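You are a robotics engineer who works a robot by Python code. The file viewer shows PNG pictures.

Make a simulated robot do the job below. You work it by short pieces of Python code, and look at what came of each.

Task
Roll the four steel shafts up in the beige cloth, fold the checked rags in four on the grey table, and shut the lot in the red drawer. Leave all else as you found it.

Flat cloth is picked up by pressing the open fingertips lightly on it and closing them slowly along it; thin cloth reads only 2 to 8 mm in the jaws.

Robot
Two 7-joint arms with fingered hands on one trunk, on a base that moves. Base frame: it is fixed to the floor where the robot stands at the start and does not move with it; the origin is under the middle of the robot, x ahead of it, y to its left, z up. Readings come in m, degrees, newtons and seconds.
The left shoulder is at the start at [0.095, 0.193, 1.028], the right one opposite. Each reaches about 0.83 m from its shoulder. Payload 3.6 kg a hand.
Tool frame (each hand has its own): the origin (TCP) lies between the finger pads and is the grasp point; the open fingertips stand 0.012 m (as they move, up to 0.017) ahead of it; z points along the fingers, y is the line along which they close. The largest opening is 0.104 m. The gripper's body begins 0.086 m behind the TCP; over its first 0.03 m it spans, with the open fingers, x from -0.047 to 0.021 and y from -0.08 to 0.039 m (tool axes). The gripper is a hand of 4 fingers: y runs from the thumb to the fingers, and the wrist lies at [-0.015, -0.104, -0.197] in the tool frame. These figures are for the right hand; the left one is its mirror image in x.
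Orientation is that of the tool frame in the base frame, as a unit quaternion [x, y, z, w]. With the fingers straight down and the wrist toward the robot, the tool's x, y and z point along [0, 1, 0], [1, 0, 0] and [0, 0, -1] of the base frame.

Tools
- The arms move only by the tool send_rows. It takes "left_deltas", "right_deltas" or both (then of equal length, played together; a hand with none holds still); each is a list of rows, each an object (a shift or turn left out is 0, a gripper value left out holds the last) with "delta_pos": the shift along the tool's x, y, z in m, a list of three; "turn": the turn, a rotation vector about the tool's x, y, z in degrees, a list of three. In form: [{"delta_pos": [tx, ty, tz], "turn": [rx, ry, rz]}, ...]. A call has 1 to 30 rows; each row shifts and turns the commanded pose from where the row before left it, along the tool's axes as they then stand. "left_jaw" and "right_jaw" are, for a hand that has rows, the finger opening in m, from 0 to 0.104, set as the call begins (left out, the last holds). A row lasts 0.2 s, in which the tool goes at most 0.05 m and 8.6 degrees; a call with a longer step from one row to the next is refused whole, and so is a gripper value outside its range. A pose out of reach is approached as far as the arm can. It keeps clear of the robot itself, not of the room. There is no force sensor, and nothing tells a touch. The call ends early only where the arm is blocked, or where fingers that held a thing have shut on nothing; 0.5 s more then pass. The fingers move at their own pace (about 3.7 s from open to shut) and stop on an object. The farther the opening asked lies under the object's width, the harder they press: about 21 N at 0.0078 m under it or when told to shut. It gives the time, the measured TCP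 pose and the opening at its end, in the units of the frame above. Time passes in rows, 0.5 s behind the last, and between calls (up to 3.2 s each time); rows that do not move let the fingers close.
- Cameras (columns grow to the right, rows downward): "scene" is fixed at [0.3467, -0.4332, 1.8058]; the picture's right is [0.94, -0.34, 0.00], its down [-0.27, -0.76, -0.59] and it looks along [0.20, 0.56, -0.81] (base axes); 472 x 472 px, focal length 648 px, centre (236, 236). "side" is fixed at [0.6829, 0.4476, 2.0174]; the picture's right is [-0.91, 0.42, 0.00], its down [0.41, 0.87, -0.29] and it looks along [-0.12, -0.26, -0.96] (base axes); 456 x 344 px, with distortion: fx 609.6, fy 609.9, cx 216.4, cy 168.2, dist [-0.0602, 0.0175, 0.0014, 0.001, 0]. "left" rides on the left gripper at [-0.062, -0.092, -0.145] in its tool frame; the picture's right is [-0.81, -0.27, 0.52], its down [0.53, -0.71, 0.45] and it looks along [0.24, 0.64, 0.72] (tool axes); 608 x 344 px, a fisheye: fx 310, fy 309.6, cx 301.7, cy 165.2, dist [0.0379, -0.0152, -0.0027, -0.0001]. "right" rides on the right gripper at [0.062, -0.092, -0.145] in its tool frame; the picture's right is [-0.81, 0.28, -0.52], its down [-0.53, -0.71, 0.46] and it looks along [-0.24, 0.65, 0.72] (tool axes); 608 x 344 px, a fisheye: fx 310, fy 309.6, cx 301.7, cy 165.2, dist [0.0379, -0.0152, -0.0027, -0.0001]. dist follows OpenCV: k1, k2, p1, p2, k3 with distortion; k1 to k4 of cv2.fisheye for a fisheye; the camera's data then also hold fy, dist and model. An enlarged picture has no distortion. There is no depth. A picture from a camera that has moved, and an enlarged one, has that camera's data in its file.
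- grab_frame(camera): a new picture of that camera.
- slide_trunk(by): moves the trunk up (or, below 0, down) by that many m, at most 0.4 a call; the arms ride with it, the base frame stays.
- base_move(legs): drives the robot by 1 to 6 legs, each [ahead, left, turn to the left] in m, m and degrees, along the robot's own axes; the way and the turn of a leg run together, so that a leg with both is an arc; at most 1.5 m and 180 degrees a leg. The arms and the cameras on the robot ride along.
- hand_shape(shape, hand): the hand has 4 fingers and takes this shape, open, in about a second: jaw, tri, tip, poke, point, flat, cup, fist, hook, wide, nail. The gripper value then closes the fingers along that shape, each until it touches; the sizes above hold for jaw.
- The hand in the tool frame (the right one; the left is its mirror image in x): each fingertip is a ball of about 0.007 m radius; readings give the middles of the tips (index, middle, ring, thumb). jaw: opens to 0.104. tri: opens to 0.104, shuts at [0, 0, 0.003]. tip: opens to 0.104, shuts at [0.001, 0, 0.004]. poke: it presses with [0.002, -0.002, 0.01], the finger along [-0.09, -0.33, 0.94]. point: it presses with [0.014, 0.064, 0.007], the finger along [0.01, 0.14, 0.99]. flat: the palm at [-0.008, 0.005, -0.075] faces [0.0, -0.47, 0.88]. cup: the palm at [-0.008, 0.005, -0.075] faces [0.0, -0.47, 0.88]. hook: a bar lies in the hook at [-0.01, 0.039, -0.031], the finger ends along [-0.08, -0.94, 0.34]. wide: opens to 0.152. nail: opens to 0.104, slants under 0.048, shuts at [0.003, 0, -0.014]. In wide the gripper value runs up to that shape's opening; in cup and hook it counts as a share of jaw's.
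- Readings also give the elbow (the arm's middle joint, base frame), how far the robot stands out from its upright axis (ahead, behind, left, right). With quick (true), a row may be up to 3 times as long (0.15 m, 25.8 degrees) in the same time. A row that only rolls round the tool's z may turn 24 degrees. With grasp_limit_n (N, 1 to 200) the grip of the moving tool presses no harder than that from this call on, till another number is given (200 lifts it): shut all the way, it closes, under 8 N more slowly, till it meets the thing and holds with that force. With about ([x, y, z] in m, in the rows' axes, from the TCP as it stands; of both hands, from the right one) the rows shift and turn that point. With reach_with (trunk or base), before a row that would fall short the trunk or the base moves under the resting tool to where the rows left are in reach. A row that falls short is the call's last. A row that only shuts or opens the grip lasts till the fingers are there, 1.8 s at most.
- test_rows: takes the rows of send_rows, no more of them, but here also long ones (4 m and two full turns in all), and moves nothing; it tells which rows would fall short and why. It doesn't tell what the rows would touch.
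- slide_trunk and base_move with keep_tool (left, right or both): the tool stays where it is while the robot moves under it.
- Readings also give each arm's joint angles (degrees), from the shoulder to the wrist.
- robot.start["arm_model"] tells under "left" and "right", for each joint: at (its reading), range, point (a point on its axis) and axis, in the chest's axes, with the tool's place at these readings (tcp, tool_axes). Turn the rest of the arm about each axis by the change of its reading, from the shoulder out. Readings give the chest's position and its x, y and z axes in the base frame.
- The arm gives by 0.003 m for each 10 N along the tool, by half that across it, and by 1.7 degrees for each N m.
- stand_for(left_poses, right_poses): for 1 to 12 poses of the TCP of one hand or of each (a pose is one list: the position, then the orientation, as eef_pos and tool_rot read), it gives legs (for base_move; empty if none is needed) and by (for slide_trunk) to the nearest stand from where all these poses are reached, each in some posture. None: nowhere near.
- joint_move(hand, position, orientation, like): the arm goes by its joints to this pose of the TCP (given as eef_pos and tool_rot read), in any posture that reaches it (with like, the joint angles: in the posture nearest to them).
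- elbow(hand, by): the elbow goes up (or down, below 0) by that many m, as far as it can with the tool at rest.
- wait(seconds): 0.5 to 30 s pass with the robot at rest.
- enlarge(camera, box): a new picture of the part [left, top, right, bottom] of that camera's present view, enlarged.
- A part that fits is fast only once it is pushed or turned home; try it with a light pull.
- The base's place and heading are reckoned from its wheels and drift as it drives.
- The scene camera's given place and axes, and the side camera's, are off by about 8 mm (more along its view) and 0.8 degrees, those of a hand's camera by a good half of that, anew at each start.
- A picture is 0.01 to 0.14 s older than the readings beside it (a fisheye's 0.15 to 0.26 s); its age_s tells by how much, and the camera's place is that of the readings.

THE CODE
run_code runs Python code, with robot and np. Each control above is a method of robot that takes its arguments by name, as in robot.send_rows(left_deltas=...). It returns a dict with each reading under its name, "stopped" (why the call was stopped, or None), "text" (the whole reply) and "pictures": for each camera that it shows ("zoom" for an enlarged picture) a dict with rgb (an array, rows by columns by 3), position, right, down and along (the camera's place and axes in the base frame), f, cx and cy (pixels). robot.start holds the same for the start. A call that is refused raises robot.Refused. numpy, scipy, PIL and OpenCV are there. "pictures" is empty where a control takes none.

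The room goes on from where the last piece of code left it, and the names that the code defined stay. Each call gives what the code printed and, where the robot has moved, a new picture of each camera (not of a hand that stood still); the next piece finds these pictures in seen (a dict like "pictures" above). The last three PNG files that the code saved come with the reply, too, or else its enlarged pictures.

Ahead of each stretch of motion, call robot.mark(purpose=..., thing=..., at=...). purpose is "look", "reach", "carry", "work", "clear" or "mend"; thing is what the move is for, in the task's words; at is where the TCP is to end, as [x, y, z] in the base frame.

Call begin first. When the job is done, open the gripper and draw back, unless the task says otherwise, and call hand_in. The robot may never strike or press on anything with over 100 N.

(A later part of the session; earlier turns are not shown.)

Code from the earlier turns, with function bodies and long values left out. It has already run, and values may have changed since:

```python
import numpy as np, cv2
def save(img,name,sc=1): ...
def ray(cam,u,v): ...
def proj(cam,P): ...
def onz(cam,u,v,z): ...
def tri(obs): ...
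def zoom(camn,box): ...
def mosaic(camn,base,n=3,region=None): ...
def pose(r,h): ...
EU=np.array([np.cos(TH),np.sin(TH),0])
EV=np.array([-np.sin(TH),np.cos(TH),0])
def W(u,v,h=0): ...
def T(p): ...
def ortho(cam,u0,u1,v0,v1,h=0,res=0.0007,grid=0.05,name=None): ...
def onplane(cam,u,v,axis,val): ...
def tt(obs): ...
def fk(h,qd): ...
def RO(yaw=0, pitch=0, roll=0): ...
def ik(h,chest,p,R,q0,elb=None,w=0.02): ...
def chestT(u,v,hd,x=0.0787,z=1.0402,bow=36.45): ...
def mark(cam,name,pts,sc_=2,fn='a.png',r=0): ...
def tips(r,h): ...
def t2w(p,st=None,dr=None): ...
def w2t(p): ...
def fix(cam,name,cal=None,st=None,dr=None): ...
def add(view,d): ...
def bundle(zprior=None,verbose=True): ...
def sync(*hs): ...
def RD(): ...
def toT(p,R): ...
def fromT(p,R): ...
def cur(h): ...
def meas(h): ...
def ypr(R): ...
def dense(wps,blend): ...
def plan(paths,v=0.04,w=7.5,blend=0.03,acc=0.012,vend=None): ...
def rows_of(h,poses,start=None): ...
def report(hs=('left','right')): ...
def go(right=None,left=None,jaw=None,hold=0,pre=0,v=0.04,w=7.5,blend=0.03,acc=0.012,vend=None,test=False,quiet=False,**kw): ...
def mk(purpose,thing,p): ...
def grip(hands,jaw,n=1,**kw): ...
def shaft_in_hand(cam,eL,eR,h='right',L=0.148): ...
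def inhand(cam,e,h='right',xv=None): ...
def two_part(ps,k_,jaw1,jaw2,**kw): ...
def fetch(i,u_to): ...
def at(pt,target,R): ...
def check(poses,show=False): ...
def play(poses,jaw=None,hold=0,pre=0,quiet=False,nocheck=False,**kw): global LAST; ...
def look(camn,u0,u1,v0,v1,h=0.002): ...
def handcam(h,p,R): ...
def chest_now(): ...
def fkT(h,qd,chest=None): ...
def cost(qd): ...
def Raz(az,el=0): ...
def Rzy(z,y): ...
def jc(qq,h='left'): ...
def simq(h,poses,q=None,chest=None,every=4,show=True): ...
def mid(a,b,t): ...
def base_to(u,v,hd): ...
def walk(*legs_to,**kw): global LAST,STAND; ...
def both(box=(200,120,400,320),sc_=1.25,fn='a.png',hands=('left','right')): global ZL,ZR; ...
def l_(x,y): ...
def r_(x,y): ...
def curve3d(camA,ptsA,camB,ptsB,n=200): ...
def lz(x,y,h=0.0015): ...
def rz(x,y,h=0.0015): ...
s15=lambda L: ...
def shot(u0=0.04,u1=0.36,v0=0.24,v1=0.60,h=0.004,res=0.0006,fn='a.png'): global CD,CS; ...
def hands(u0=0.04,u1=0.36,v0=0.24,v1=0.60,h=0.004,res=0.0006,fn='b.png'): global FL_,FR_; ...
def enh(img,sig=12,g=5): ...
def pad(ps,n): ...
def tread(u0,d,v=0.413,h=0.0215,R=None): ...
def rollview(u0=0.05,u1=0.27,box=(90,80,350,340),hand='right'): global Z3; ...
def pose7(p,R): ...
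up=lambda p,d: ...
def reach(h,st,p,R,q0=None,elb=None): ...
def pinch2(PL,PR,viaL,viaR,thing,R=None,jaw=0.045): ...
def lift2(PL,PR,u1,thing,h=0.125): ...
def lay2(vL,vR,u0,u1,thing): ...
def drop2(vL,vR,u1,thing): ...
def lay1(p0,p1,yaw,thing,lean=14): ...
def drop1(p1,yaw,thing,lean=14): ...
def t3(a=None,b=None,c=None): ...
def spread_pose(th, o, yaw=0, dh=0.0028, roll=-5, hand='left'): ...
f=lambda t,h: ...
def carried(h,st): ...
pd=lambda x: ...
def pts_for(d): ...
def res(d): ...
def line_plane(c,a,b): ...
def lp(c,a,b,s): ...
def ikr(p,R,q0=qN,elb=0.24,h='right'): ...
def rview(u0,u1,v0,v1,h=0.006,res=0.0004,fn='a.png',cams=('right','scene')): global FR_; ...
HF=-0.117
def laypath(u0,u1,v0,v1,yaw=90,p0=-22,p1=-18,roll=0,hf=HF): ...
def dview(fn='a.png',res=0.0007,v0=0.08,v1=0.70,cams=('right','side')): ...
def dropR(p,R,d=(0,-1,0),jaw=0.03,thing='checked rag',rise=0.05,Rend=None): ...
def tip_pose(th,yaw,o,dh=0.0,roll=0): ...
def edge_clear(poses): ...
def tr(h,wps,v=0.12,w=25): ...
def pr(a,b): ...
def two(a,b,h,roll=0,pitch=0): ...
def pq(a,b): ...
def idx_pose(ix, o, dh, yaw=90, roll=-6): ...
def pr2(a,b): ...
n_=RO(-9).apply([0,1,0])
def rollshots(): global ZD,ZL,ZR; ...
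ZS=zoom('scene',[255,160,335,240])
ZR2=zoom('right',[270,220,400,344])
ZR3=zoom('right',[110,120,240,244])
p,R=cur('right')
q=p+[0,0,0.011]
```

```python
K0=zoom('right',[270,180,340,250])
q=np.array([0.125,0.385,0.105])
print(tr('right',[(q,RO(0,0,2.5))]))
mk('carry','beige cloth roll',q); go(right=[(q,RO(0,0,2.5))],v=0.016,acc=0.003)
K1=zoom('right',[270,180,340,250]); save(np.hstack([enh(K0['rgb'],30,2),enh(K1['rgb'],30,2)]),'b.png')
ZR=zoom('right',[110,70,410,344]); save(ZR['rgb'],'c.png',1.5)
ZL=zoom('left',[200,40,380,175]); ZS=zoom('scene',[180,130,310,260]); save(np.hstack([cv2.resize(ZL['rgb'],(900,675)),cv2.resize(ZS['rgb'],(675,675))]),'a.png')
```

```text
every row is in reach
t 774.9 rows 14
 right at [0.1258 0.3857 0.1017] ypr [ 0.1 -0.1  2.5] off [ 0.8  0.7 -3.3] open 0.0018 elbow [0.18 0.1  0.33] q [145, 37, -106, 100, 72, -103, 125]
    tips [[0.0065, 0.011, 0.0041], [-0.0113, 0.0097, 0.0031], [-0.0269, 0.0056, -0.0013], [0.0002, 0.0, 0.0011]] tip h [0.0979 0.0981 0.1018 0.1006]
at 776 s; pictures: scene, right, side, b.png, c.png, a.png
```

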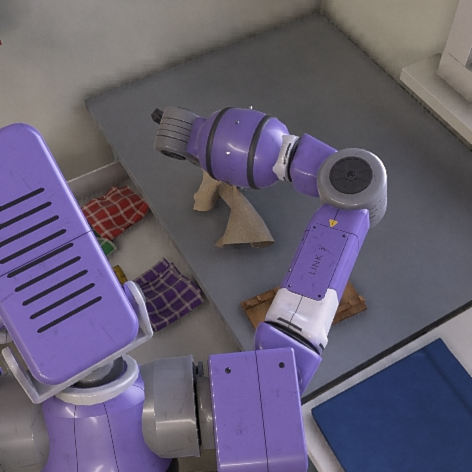

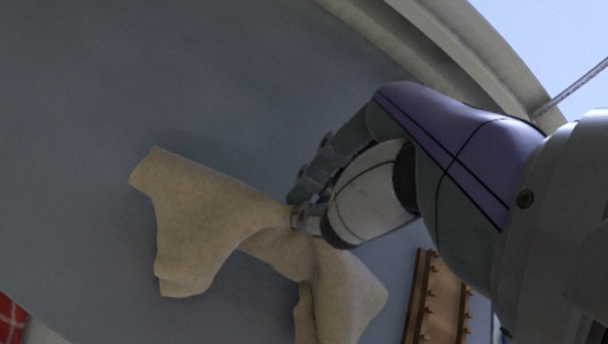

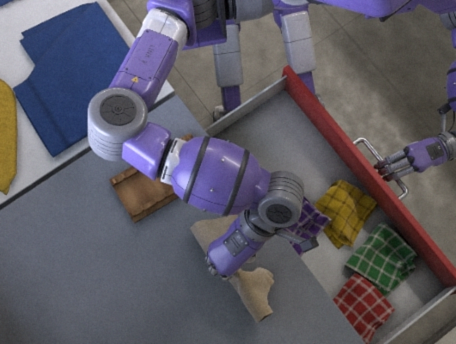

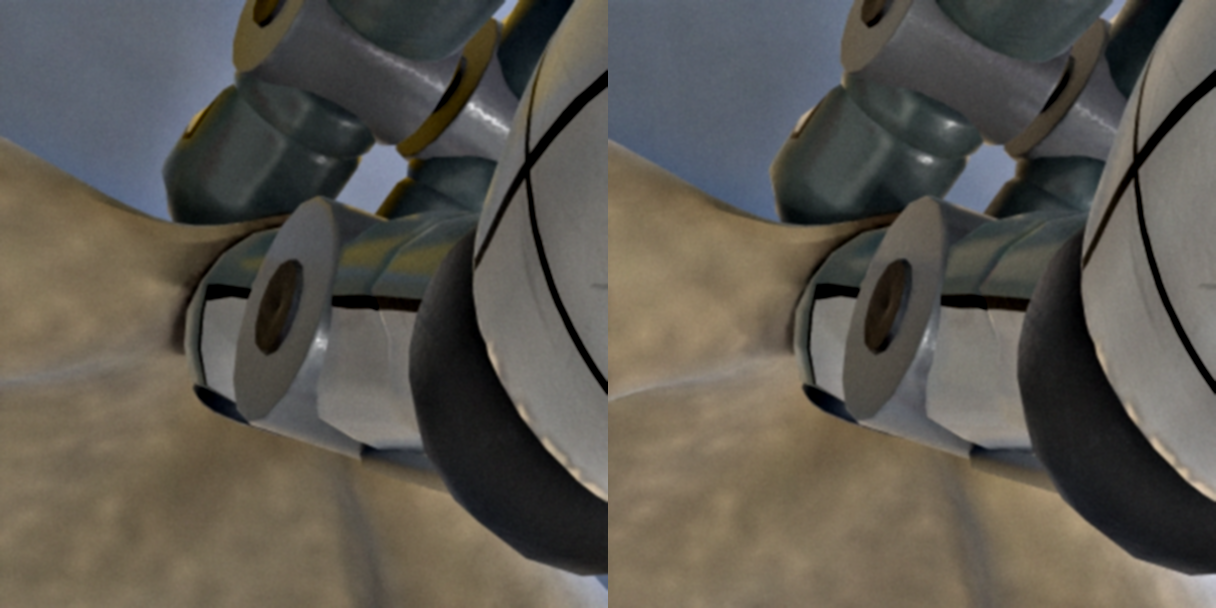

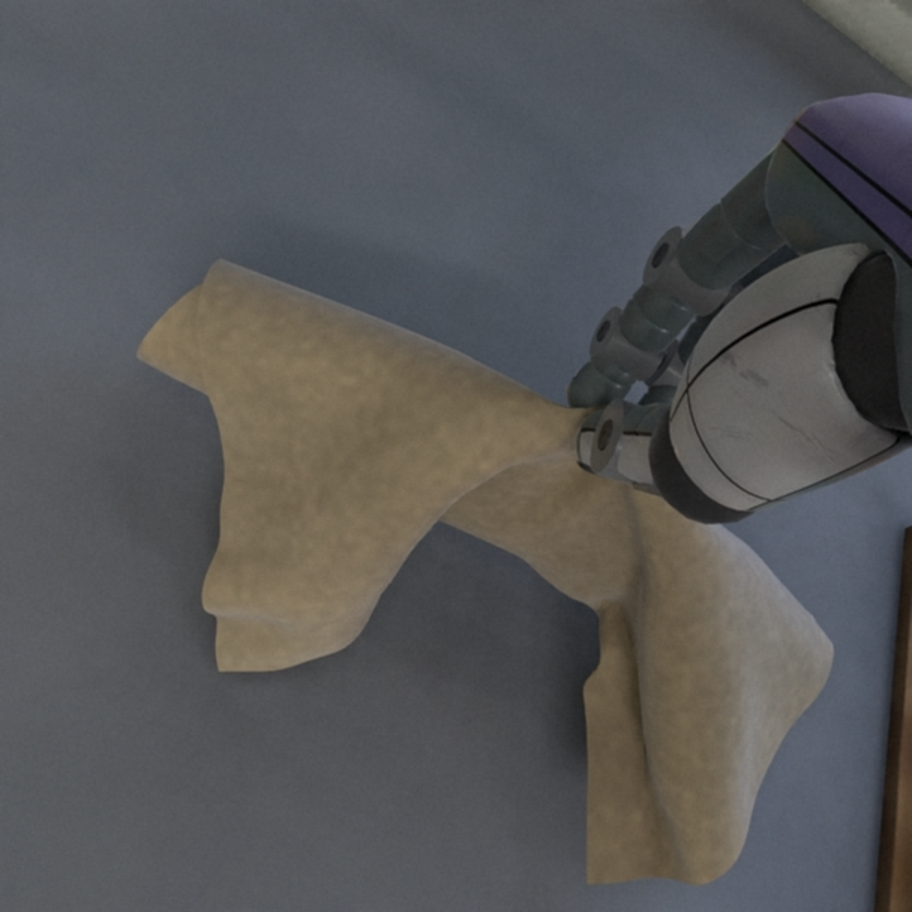

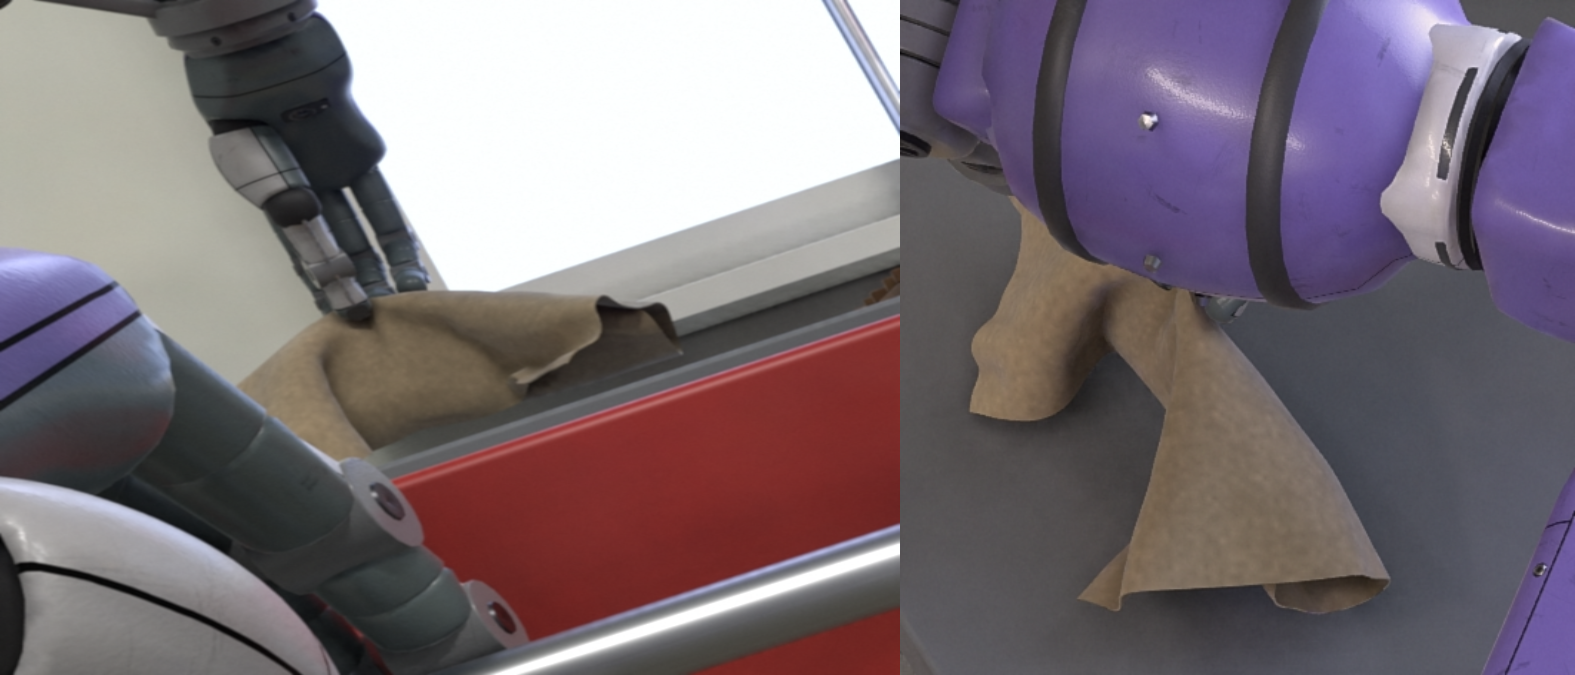

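```python
fr=fix(ZR,'right'); fs=fix(ZS,'scene'); fl=fix(ZL,'left'); p,R=meas('right'); print(p, ZR['rgb'].shape,ZS['rgb'].shape,ZL['rgb'].shape)
def sR(a): return (fr,a[0]/1.5,a[1]/1.5)
def sS(a): return (fs,(a[0]-900)*472/675,a[1]*472/675)
def sL(a): return (fl,a[0]*ZL['rgb'].shape[1]/900,a[1]*ZL['rgb'].shape[0]/675)
for nm,obs in dict(Lcorner=[sR((218,670)),sS((971,411))],Lbump=[sR((203,600)),sS((972,345))],Rcorner=[sR((588,883)),sS((1079,599))],Rcorner2=[sS((1079,599)),sL((512,380))],Rfold=[sS((1122,596)),sL((597,300))],Rfront=[sS((1388,580)),sL((682,352))]).items():
    q,e=tt(obs); print(nm,np.round(q,3),'rel',np.round(q-p,3),e)
for nm,a in dict(sackbot=(450,417),sackbotL=(378,445),sackbotR=(520,400)).items():
    o,d=ray(*sL(a)); o=T(o); d=np.array([d@EU,d@EV,d[2]]); 
    for u in(0.115,0.13): print(nm,u,np.round(o+d*(u-o[0])/d[0],3))
rview(0.0,0.2,0.24,0.54,0.05,0.0004,'b.png',cams=('side',))
```

```text
[0.1258 0.3857 0.1017] (608, 608, 3) (472, 472, 3) (608, 608, 3)
Lcorner [0.064 0.435 0.006] rel [-0.062  0.049 -0.095] [0.0001, 0.0001]
Lbump [0.073 0.447 0.028] rel [-0.053  0.062 -0.074] [0.0006, 0.0006]
Rcorner [0.051 0.323 0.027] rel [-0.075 -0.063 -0.074] [0.0005, 0.0005]
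Rcorner2 [0.054 0.337 0.02 ] rel [-0.071 -0.048 -0.082] [0.0085, 0.0085]
Rfold [0.059 0.301 0.049] rel [-0.067 -0.085 -0.052] [0.0009, 0.0009]
Rfront [0.152 0.27  0.027] rel [ 0.026 -0.115 -0.075] [0.0032, 0.0032]
sackbot 0.115 [0.115 0.374 0.025]
sackbot 0.13 [0.13  0.374 0.028]
sackbotL 0.115 [0.115 0.407 0.023]
sackbotL 0.13 [0.13  0.408 0.025]
sackbotR 0.115 [0.115 0.344 0.023]
sackbotR 0.13 [0.13  0.343 0.025]
at 776 s; pictures: b.png
```

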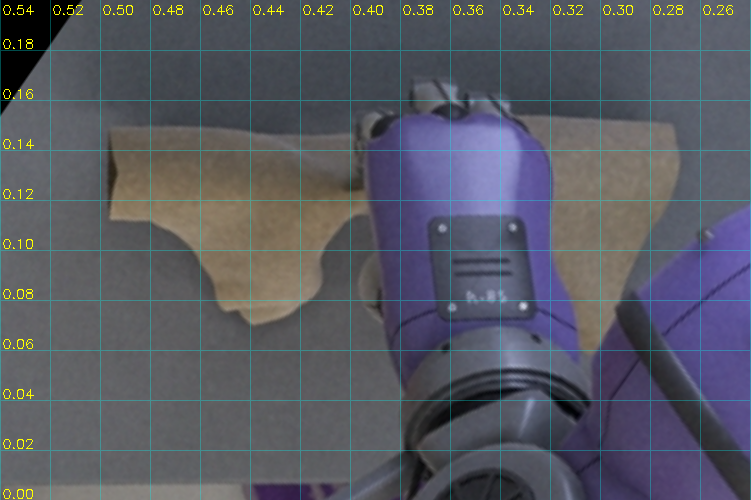

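```python
YW=42; nn=RO(YW).apply([0,1,0]); TD=np.array([-0.143,0.208,HF+0.080])
wlA=[((0.0,0.335,0.128),RO(18,3,2.5)),((-0.118,0.275,0.115),RO(38,8,2.5)),((-0.136,0.238,0.03),RO(YW,8,2.5)),(up(TD,0.022),RO(YW,6,2.5))]
wlB=[(TD,RO(YW,5,2.5)),(TD+0.012*nn+[0,0,-0.022],RO(YW,5,2.5)),(TD+0.032*nn+[0,0,-0.040],RO(YW,6,2.5)),(TD+0.046*nn+[0,0,-0.052],RO(YW,8,2.5))]
print(tr('right',wlA+wlB))
ps=plan({'right':wlA+wlB},0.022,7.5,0.04,0.004)['right']
o_=simq('right',ps,every=3); print(edge_clear(ps))
# cloth outline (tool-yaw frame: x left, y ahead, z up from the TCP) against table edge, panel and side wall
OUT=np.array([[0.115,0.025,-0.077],[0.115,-0.015,-0.077],[-0.115,0.026,-0.08],[-0.115,0.026,-0.04],[-0.11,-0.02,-0.06],[0.049,-0.062,-0.10],[-0.063,-0.075,-0.076],[-0.085,-0.067,-0.052],[0.09,-0.03,-0.06]])
for p_,R_ in ps[::2]:
    y=np.radians(ypr(R_)[0]); n2=np.array([np.cos(y),np.sin(y),0]); l2=np.array([-np.sin(y),np.cos(y),0])
    Q=p_+OUT[:,:1]*l2+OUT[:,1:2]*n2+OUT[:,2:]*np.array([0,0,1]); lo=Q[Q[:,2]<0.005]; lw=Q[Q[:,2]<-0.03]
    print(np.round(p_,3),'maxu',None if not len(lo) else round(lo[:,0].max(),3),'minu/minv',None if not len(lw) else (round(lw[:,0].min(),3),round(lw[:,1].min(),3)))
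```

```text
right hand would fall short: row 4, 5 (row 4: joint 4 at its end (1 is at the shoulder); short by 0.066 m and 2.0 degrees; another posture of the arm reaches the last pose; with reach_with the robot looks for a place from which the rows are in reach)
right 0 [ 142.   37. -100.  101.   70. -107.  124.] tcp [0.12 0.38 0.11] elbow [0.17 0.11 0.31] wrist [0.02 0.36 0.3 ] err 0.0001
right 3 [ 138.   38.  -93.  106.   69. -111.  124.] tcp [0.1  0.37 0.11] elbow [0.17 0.11 0.3 ] wrist [-0.    0.34  0.31] err 0.0001
right 6 [ 140.   37.  -92.  116.   74. -112.  127.] tcp [0.04 0.35 0.12] elbow [0.17 0.12 0.31] wrist [-0.05  0.31  0.32] err 0.0001
right 9 [ 143.   34.  -91.  124.   80. -110.  131.] tcp [-0.02  0.33  0.13] elbow [0.16 0.13 0.33] wrist [-0.09  0.27  0.33] err 0.0001
right 12 [ 145.   29.  -90.  131.   85. -107.  135.] tcp [-0.07  0.3   0.12] elbow [0.14 0.14 0.34] wrist [-0.13  0.24  0.33] err 0.0
right 15 [ 144.   24.  -91.  138.   85. -103.  140.] tcp [-0.12  0.27  0.09] elbow [0.12 0.17 0.34] wrist [-0.17  0.2   0.3 ] err 0.0
right 18 [ 137.   20.  -98.  144.   75. -103.  148.] tcp [-0.13  0.24  0.04] elbow [0.11 0.19 0.3 ] wrist [-0.18  0.17  0.25] err 0.0008
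right 21 [ 123.   13. -103.  144.   64. -113.  154.] tcp [-0.14  0.21 -0.02] elbow [0.08 0.21 0.22] wrist [-0.2   0.15  0.19] err 0.01
right 24 [ 113.   22. -109.  143.   44. -112.  146.] tcp [-0.13  0.22 -0.07] elbow [0.11 0.18 0.17] wrist [-0.17  0.15  0.14] err 0.0
right 27 [ 105.   29. -104.  140.   38. -109.  134.] tcp [-0.11  0.24 -0.09] elbow [0.14 0.14 0.14] wrist [-0.15  0.17  0.12] err 0.0
right 28 [ 103.   29. -102.  140.   37. -110.  132.] tcp [-0.11  0.24 -0.09] elbow [0.14 0.13 0.13] wrist [-0.15  0.17  0.12] err 0.0
[0.154 0.155 0.156 0.159 0.161 0.165 0.168 0.171 0.172 0.172 0.17  0.168 0.166 0.166 0.163 0.153 0.139 0.126 0.114 0.105 0.098 0.092 0.082 0.071
 0.06  0.052 0.046 0.042 0.041]
[0.123 0.384 0.105] maxu None minu/minv None
[0.108 0.378 0.108] maxu None minu/minv None
[0.079 0.367 0.113] maxu None minu/minv None
[0.041 0.351 0.121] maxu None minu/minv None
[0.002 0.335 0.125] maxu None minu/minv None
[-0.036  0.316  0.124] maxu None minu/minv None
[-0.074  0.297  0.12 ] maxu None minu/minv None
[-0.109  0.277  0.109] maxu None minu/minv None
[-0.126  0.258  0.076] maxu -0.033 minu/minv None
[-0.134  0.24   0.038] maxu -0.039 minu/minv (np.float64(-0.221), np.float64(0.144))
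[-0.14   0.219  0.002] maxu -0.044 minu/minv (np.float64(-0.228), np.float64(0.111))
[-0.142  0.209 -0.038] maxu -0.045 minu/minv (np.float64(-0.23), np.float64(0.101))
[-0.126  0.223 -0.069] maxu -0.03 minu/minv (np.float64(-0.214), np.float64(0.115))
[-0.113  0.235 -0.084] maxu -0.017 minu/minv (np.float64(-0.201), np.float64(0.127))
[-0.109  0.239 -0.089] maxu -0.013 minu/minv (np.float64(-0.197), np.float64(0.131))
at 776 s; pictures: scene, side
```

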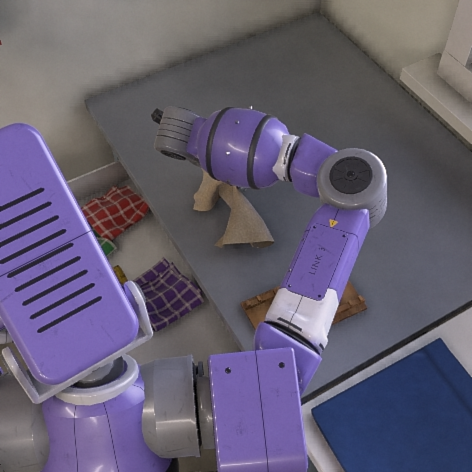

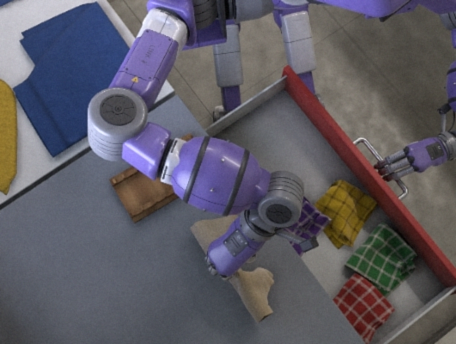

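```python
def rollpath(yw,td,pit,rol):
    nn=RO(yw).apply([0,1,0]); TD=np.array([td[0],td[1],HF+0.080])
    A=[((0.0,0.34,0.128),RO(yw*0.4,pit*0.5,2)),((-0.115,0.29,0.115),RO(yw*0.9,pit,rol)),((td[0]+0.01,td[1]+0.045,0.03),RO(yw,pit,rol)),(up(TD,0.02)+[0,0.006,0],RO(yw,pit,rol))]
    B=[(TD,RO(yw,pit,rol)),(TD+0.012*nn+[0,0,-0.022],RO(yw,pit,rol)),(TD+0.032*nn+[0,0,-0.040],RO(yw,pit,rol)),(TD+0.046*nn+[0,0,-0.052],RO(yw,pit,rol))]
    return A,B
def tfine(wl):
    ps=plan({'right':wl},0.024,7.5,0.04,0.01)['right']; st=max(1,int(np.ceil(len(ps)/30)))
    return robot.test_rows(right_deltas=rows_of('right',ps[::-1][::st][::-1])[0])['text'].split('\n')[0][:200],len(ps)
for yw,td in((30,(-0.158,0.212)),(25,(-0.163,0.214)),(42,(-0.143,0.21))):
    for pit,rol in((8,2),(16,0),(16,-5),(24,-3)):
        A,B=rollpath(yw,td,pit,rol); print(yw,pit,rol,tfine(A+B))
```

```text
30 8 2 ('every row is in reach', 24)
30 16 0 ('every row is in reach', 24)
30 16 -5 ('every row is in reach', 24)
30 24 -3 ('every row is in reach', 24)
25 8 2 ('every row is in reach', 24)
25 16 0 ('every row is in reach', 24)
25 16 -5 ('every row is in reach', 24)
25 24 -3 ('every row is in reach', 24)
42 8 2 ('right hand would fall short: row 17, 18 (row 17: joint 4 at its end (1 is at the shoulder); short by 0.007 m and 0.0 degrees; another posture of the arm reaches the last pose; with reach_with the robo', 23)
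42 16 0 ('every row is in reach', 23)
42 16 -5 ('every row is in reach', 23)
42 24 -3 ('every row is in reach', 23)
at 776 s; pictures: scene, side
```

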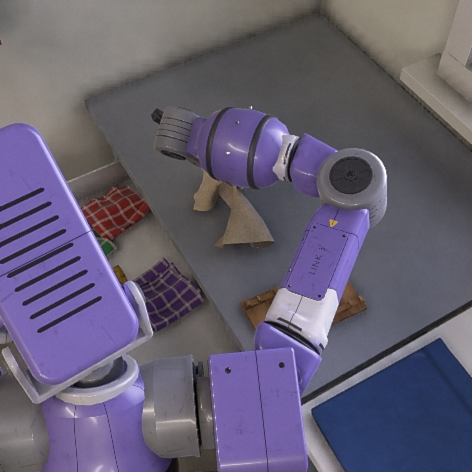

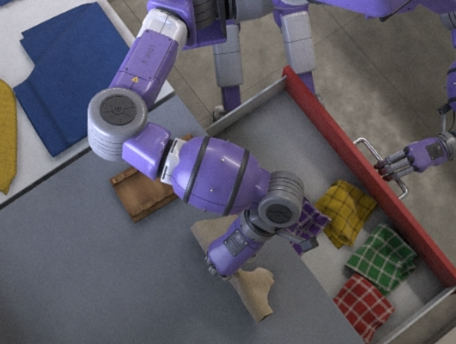

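```python
A,B=rollpath(32,(-0.153,0.213),10,1); print(tfine(A+B))
ps=plan({'right':A+B},0.022,7.5,0.04,0.004)['right']
o_=simq('right',ps,every=4); print(edge_clear(ps).min())
ok=True
for p_,R_ in ps:
    y=np.radians(ypr(R_)[0]); n2=np.array([np.cos(y),np.sin(y),0]); l2=np.array([-np.sin(y),np.cos(y),0])
    Q=p_+OUT[:,:1]*l2+OUT[:,1:2]*n2+OUT[:,2:]*np.array([0,0,1]); lo=Q[Q[:,2]<0.005]; lw=Q[Q[:,2]<-0.03]
    if (len(lo) and lo[:,0].max()>-0.012) or (len(lw) and (lw[:,0].min()<-0.24 or lw[:,1].min()<0.095)): ok=False; print('tight',np.round(p_,3))
assert ok
mk('carry','beige cloth roll',A[-1][0]); go(right=A,v=0.02,w=5,acc=0.003,blend=0.05)
ZR=zoom('right',[110,70,410,344]); save(ZR['rgb'],'c.png',1.5)
rview(-0.26,0.02,0.07,0.39,HF+0.03,0.0005,'b.png',cams=('right','side'))
```

```text
('every row is in reach', 24)
right 0 [ 142.   37. -100.  101.   70. -107.  124.] tcp [0.12 0.38 0.11] elbow [0.17 0.11 0.31] wrist [0.02 0.36 0.3 ] err 0.0001
right 4 [ 139.   37.  -93.  108.   72. -112.  126.] tcp [0.08 0.37 0.11] elbow [0.17 0.12 0.3 ] wrist [-0.02  0.34  0.31] err 0.0001
right 8 [ 143.   33.  -92.  119.   82. -111.  134.] tcp [-0.01  0.34  0.13] elbow [0.15 0.13 0.33] wrist [-0.08  0.3   0.33] err 0.0001
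right 12 [ 146.   26.  -92.  127.   89. -106.  139.] tcp [-0.09  0.3   0.12] elbow [0.13 0.16 0.34] wrist [-0.14  0.25  0.33] err 0.0
right 16 [ 141.   19.  -97.  135.   84. -102.  149.] tcp [-0.13  0.27  0.06] elbow [0.1  0.19 0.32] wrist [-0.18  0.22  0.27] err 0.0
right 20 [ 131.   13. -106.  141.   73. -103.  163.] tcp [-0.15  0.22 -0.01] elbow [0.08 0.21 0.26] wrist [-0.2   0.17  0.2 ] err 0.0
right 24 [ 117.   20. -110.  138.   54. -106.  154.] tcp [-0.13  0.23 -0.08] elbow [0.11 0.18 0.19] wrist [-0.17  0.18  0.14] err 0.0
right 27 [ 110.   25. -106.  136.   48. -108.  147.] tcp [-0.11  0.24 -0.09] elbow [0.12 0.16 0.16] wrist [-0.16  0.19  0.12] err 0.0
0.046
t 781.7 rows 27
 right at [-0.1522  0.2188 -0.0198] ypr [32.  10.   1.2] off [ 0.8 -0.2 -2.8] open 0.0013 elbow [0.08 0.21 0.28] q [134, 11, -109, 142, 73, -99, 166]
    tips [[0.0047, 0.0113, 0.005], [-0.0117, 0.0085, 0.0025], [-0.0269, 0.0056, -0.0013], [-0.0011, 0.0002, 0.0014]] tip h [-0.0266 -0.024  -0.02   -0.0212]
at 783 s; pictures: scene, right, side, c.png, b.png
```

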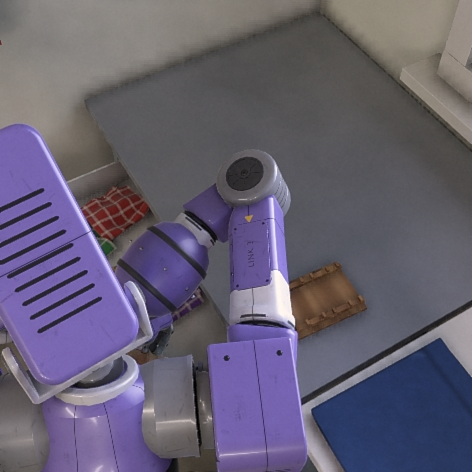

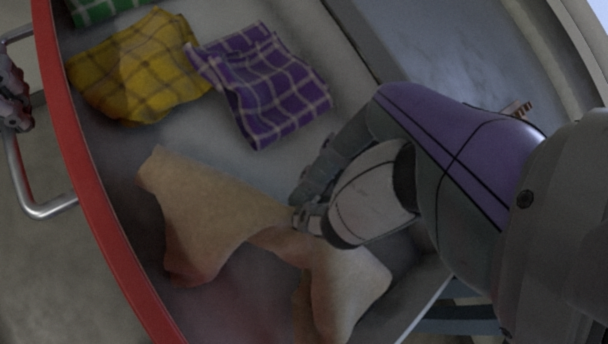

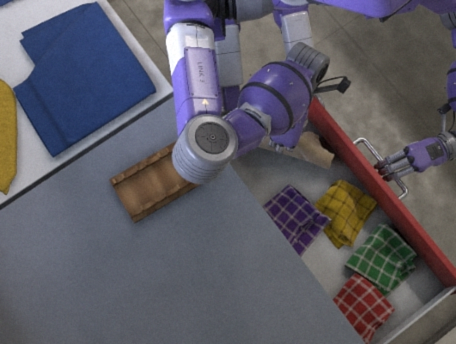

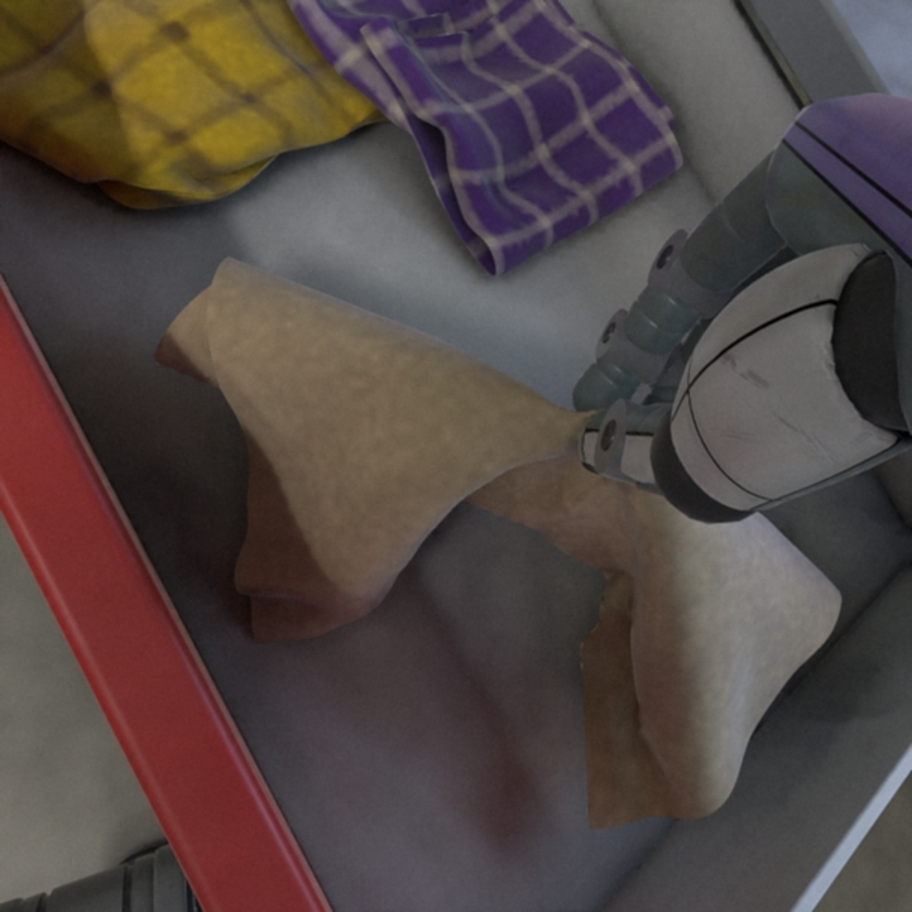

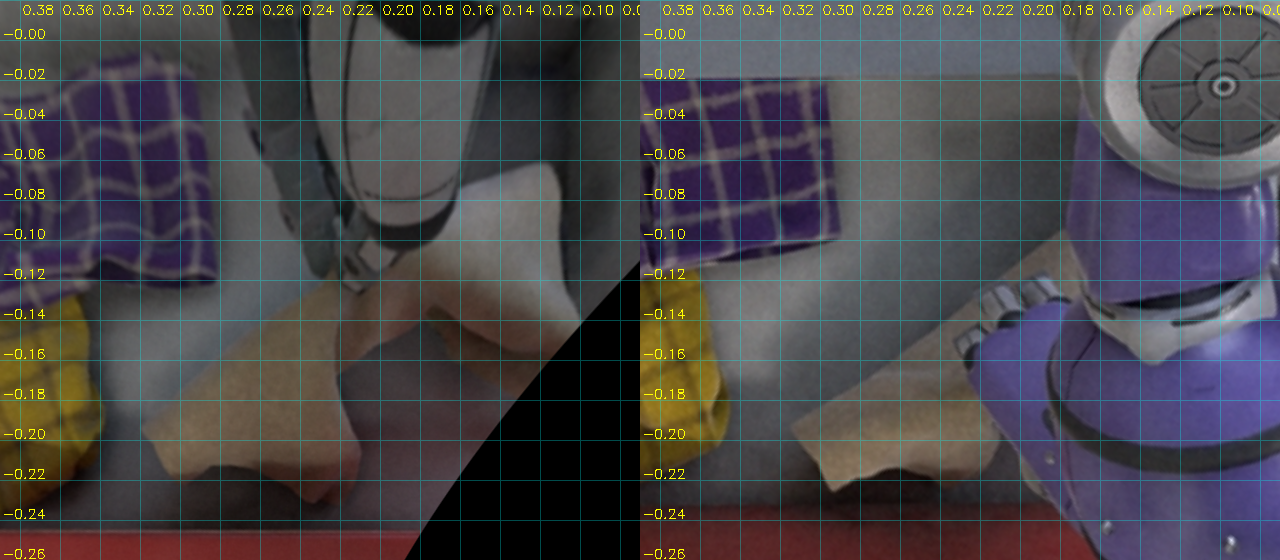

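```python
mk('carry','beige cloth roll',B[2][0]); go(right=B[:3],v=0.007,acc=0.002,blend=0.012)
ZR=zoom('right',[100,70,410,344]); save(ZR['rgb'],'c.png',1.5)
rview(-0.26,0.02,0.07,0.39,HF+0.012,0.0005,'b.png',cams=('right','side'))
```

```text
t 785.7 rows 14
 right at [-0.1255  0.2295 -0.0773] ypr [32.  10.   1.2] off [ 0.3 -0.5 -0.3] open 0.0016 elbow [0.1  0.2  0.25] q [130, 15, -120, 138, 59, -94, 162]
    tips [[0.0047, 0.0113, 0.005], [-0.0117, 0.0085, 0.0025], [-0.0269, 0.0056, -0.0013], [-0.0011, 0.0002, 0.0014]] tip h [-0.0841 -0.0815 -0.0775 -0.0787]
at 786 s; pictures: scene, right, side, c.png, b.png
```

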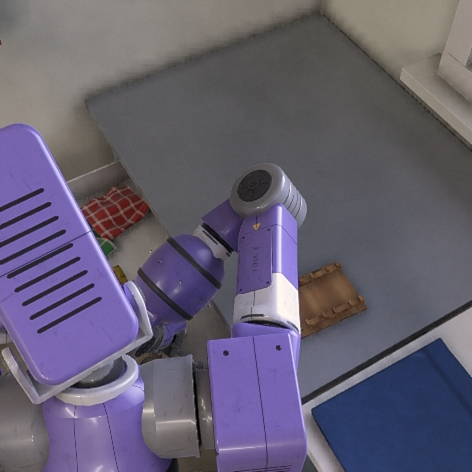

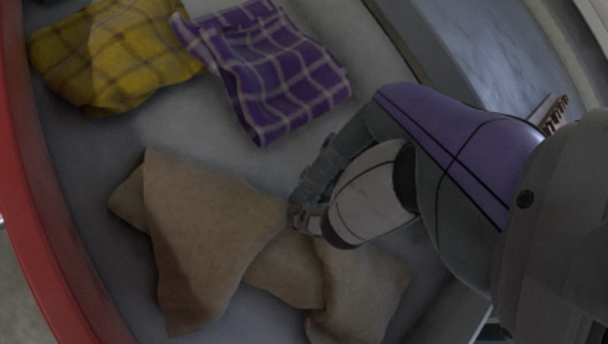

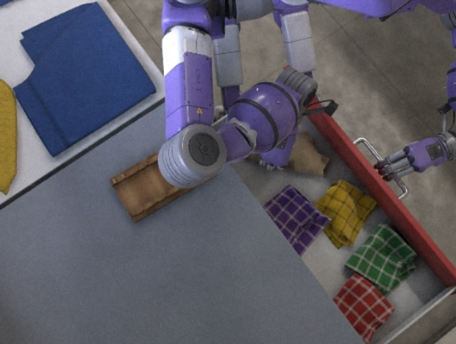

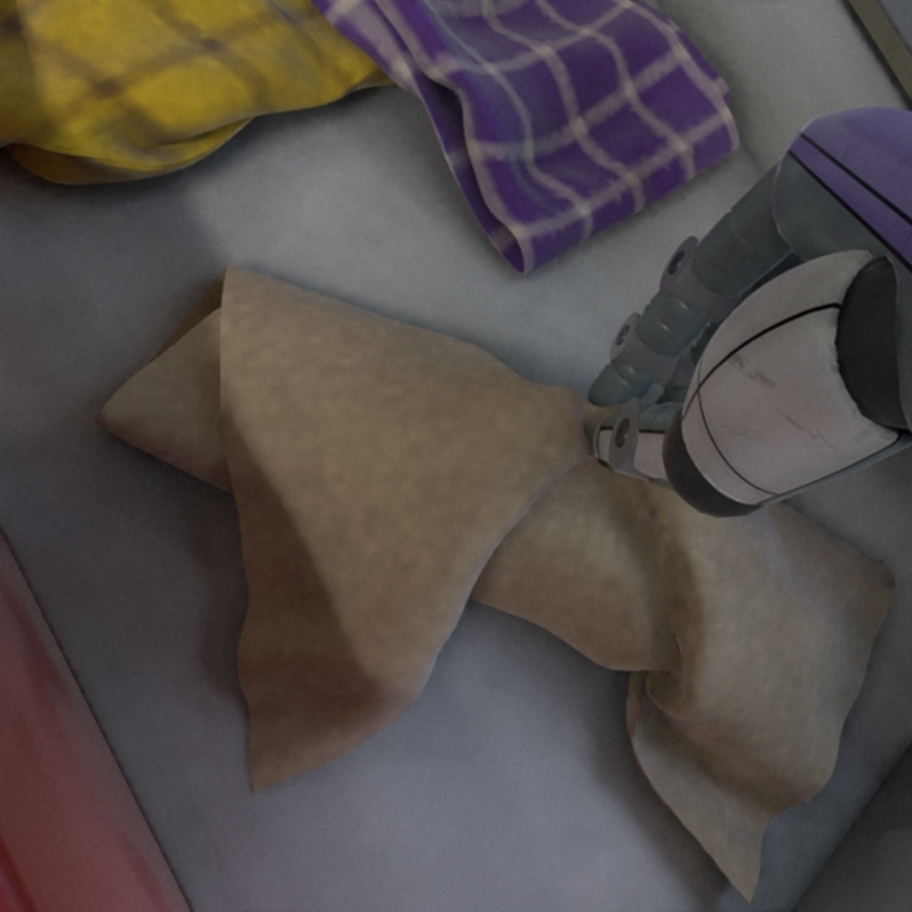

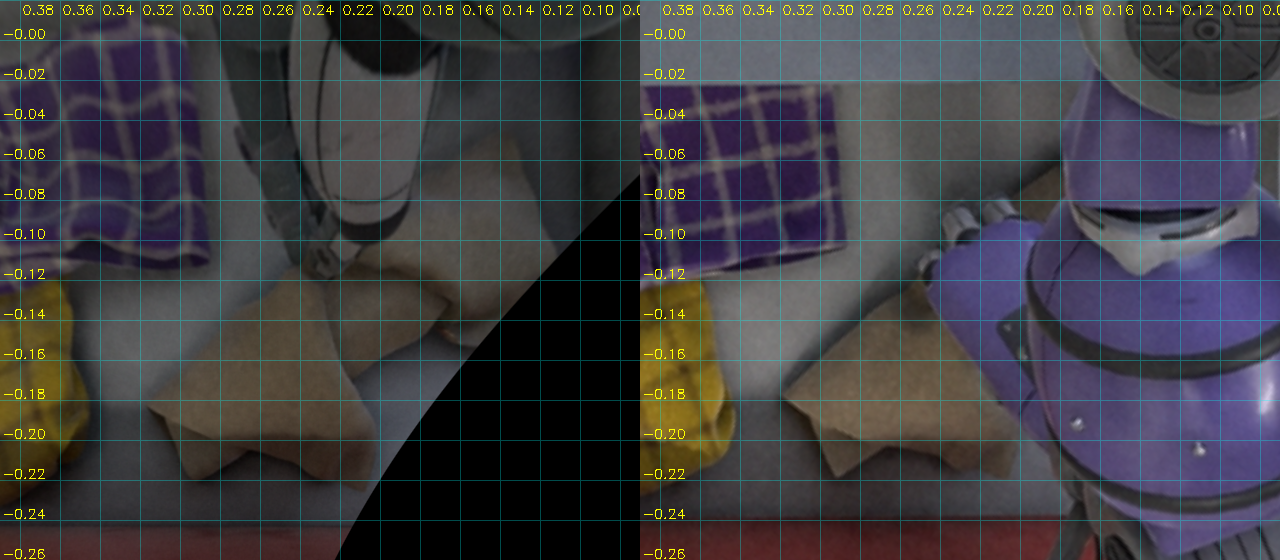

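```python
nn=RO(32).apply([0,1,0]); p,R=cur('right')
q=p+0.022*nn+[0,0,-0.012]
mk('carry','beige cloth roll',q); go(right=[(q,RO(32,10,1))],v=0.005,acc=0.002)
ZR=zoom('right',[90,70,410,344]); save(ZR['rgb'],'c.png',1.5)
rview(-0.26,0.02,0.07,0.39,HF+0.012,0.0005,'b.png',cams=('right','side'))
```

```text
t 787.6 rows 8
 right at [-0.1066  0.2413 -0.0899] ypr [32.  10.   1.2] off [ 0.6 -0.3 -0.9] open 0.0018 elbow [0.12 0.18 0.24] q [127, 20, -120, 136, 55, -93, 156]
    tips [[0.0047, 0.0113, 0.005], [-0.0117, 0.0085, 0.0025], [-0.0269, 0.0056, -0.0013], [-0.0011, 0.0002, 0.0014]] tip h [-0.0967 -0.0941 -0.0901 -0.0913]
at 789 s; pictures: scene, right, side, c.png, b.png
```

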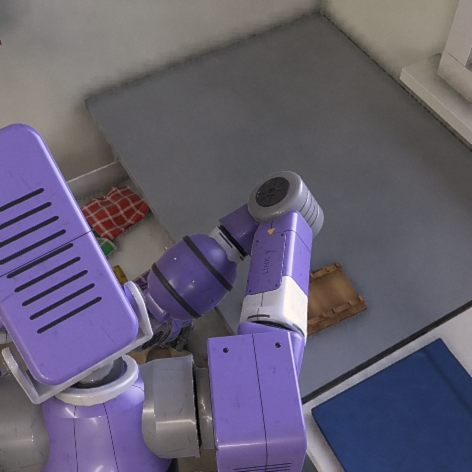

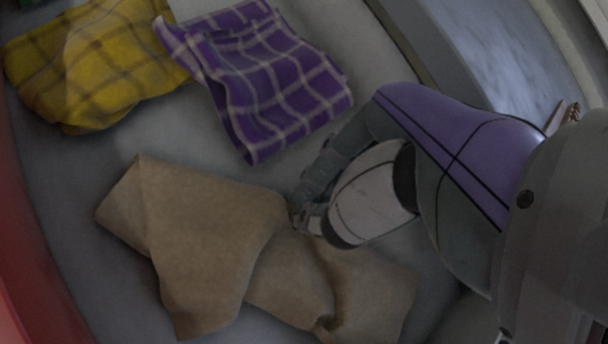

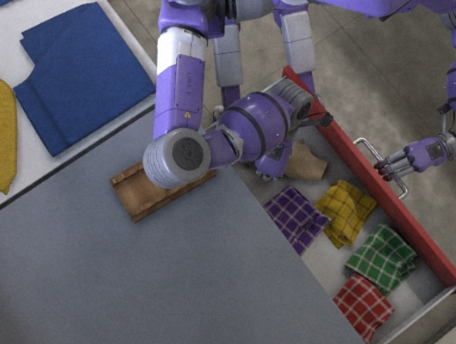

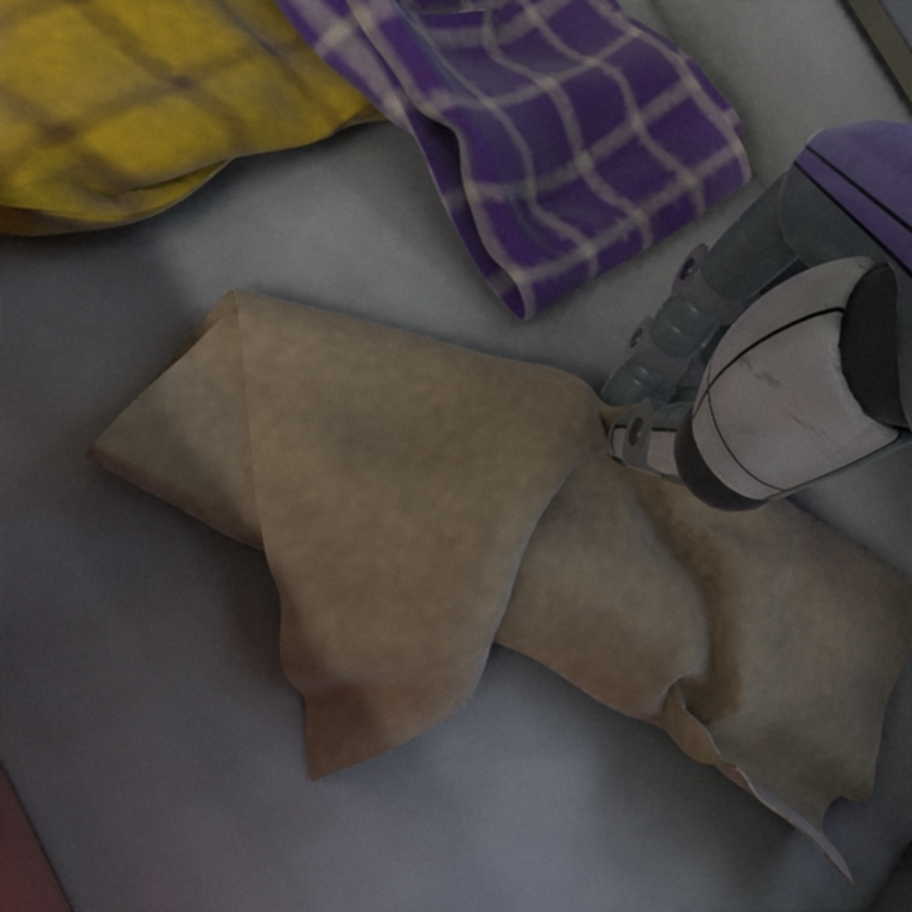

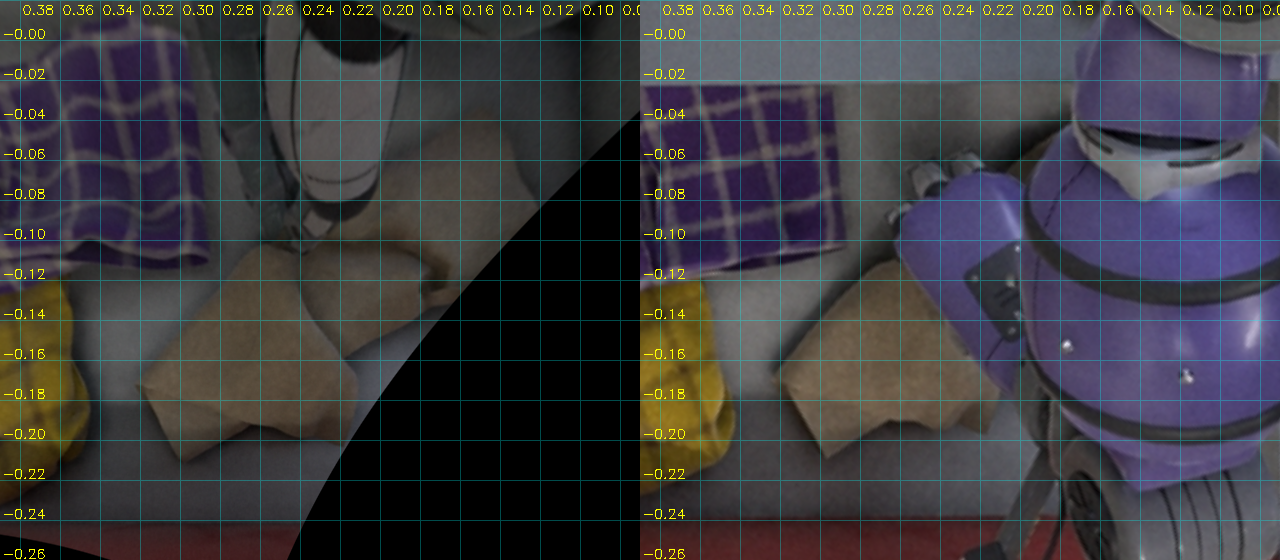

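```python
p,R=cur('right')
mk('clear','beige cloth roll',(-0.135,0.245,HF+0.11))
grip(['right'],0.024,n=5)
wl=[(up(p,0.03),R),((-0.135,0.245,HF+0.115),RO(32,12,1))]
print(tr('right',wl))
go(right=wl,v=0.018,acc=0.005,blend=0.02)
ZR=zoom('right',[110,120,400,344]); save(ZR['rgb'],'c.png',1.5)
rview(-0.26,0.02,0.07,0.39,HF+0.012,0.0005,'b.png',cams=('right','side'))
```

```text
t 790.5 rows 5
 right at [-0.1065  0.2415 -0.0899] ypr [32.  10.   1.2] off [ 0.8 -0.2 -0.9] open 0.0242 elbow [0.12 0.18 0.24] q [127, 20, -120, 136, 55, -94, 156]
    tips [[0.0053, 0.019, 0.0039], [-0.0106, 0.0185, 0.0042], [-0.0282, 0.0182, -0.0005], [-0.0004, -0.0198, 0.0023]] tip h [-0.0969 -0.0974 -0.0931 -0.0887]
every row is in reach
t 792.6 rows 9
 right at [-0.1346  0.2445 -0.0034] ypr [31.9 11.9  1. ] off [ 0.4 -0.5 -1.4] open 0.0242 elbow [0.11 0.18 0.29] q [135, 18, -106, 139, 74, -97, 155]
    tips [[0.0053, 0.019, 0.0039], [-0.0106, 0.0185, 0.0042], [-0.0282, 0.0182, -0.0005], [-0.0004, -0.0198, 0.0023]] tip h [-0.0111 -0.0115 -0.0072 -0.0016]
at 793 s; pictures: scene, right, side, c.png, b.png
```

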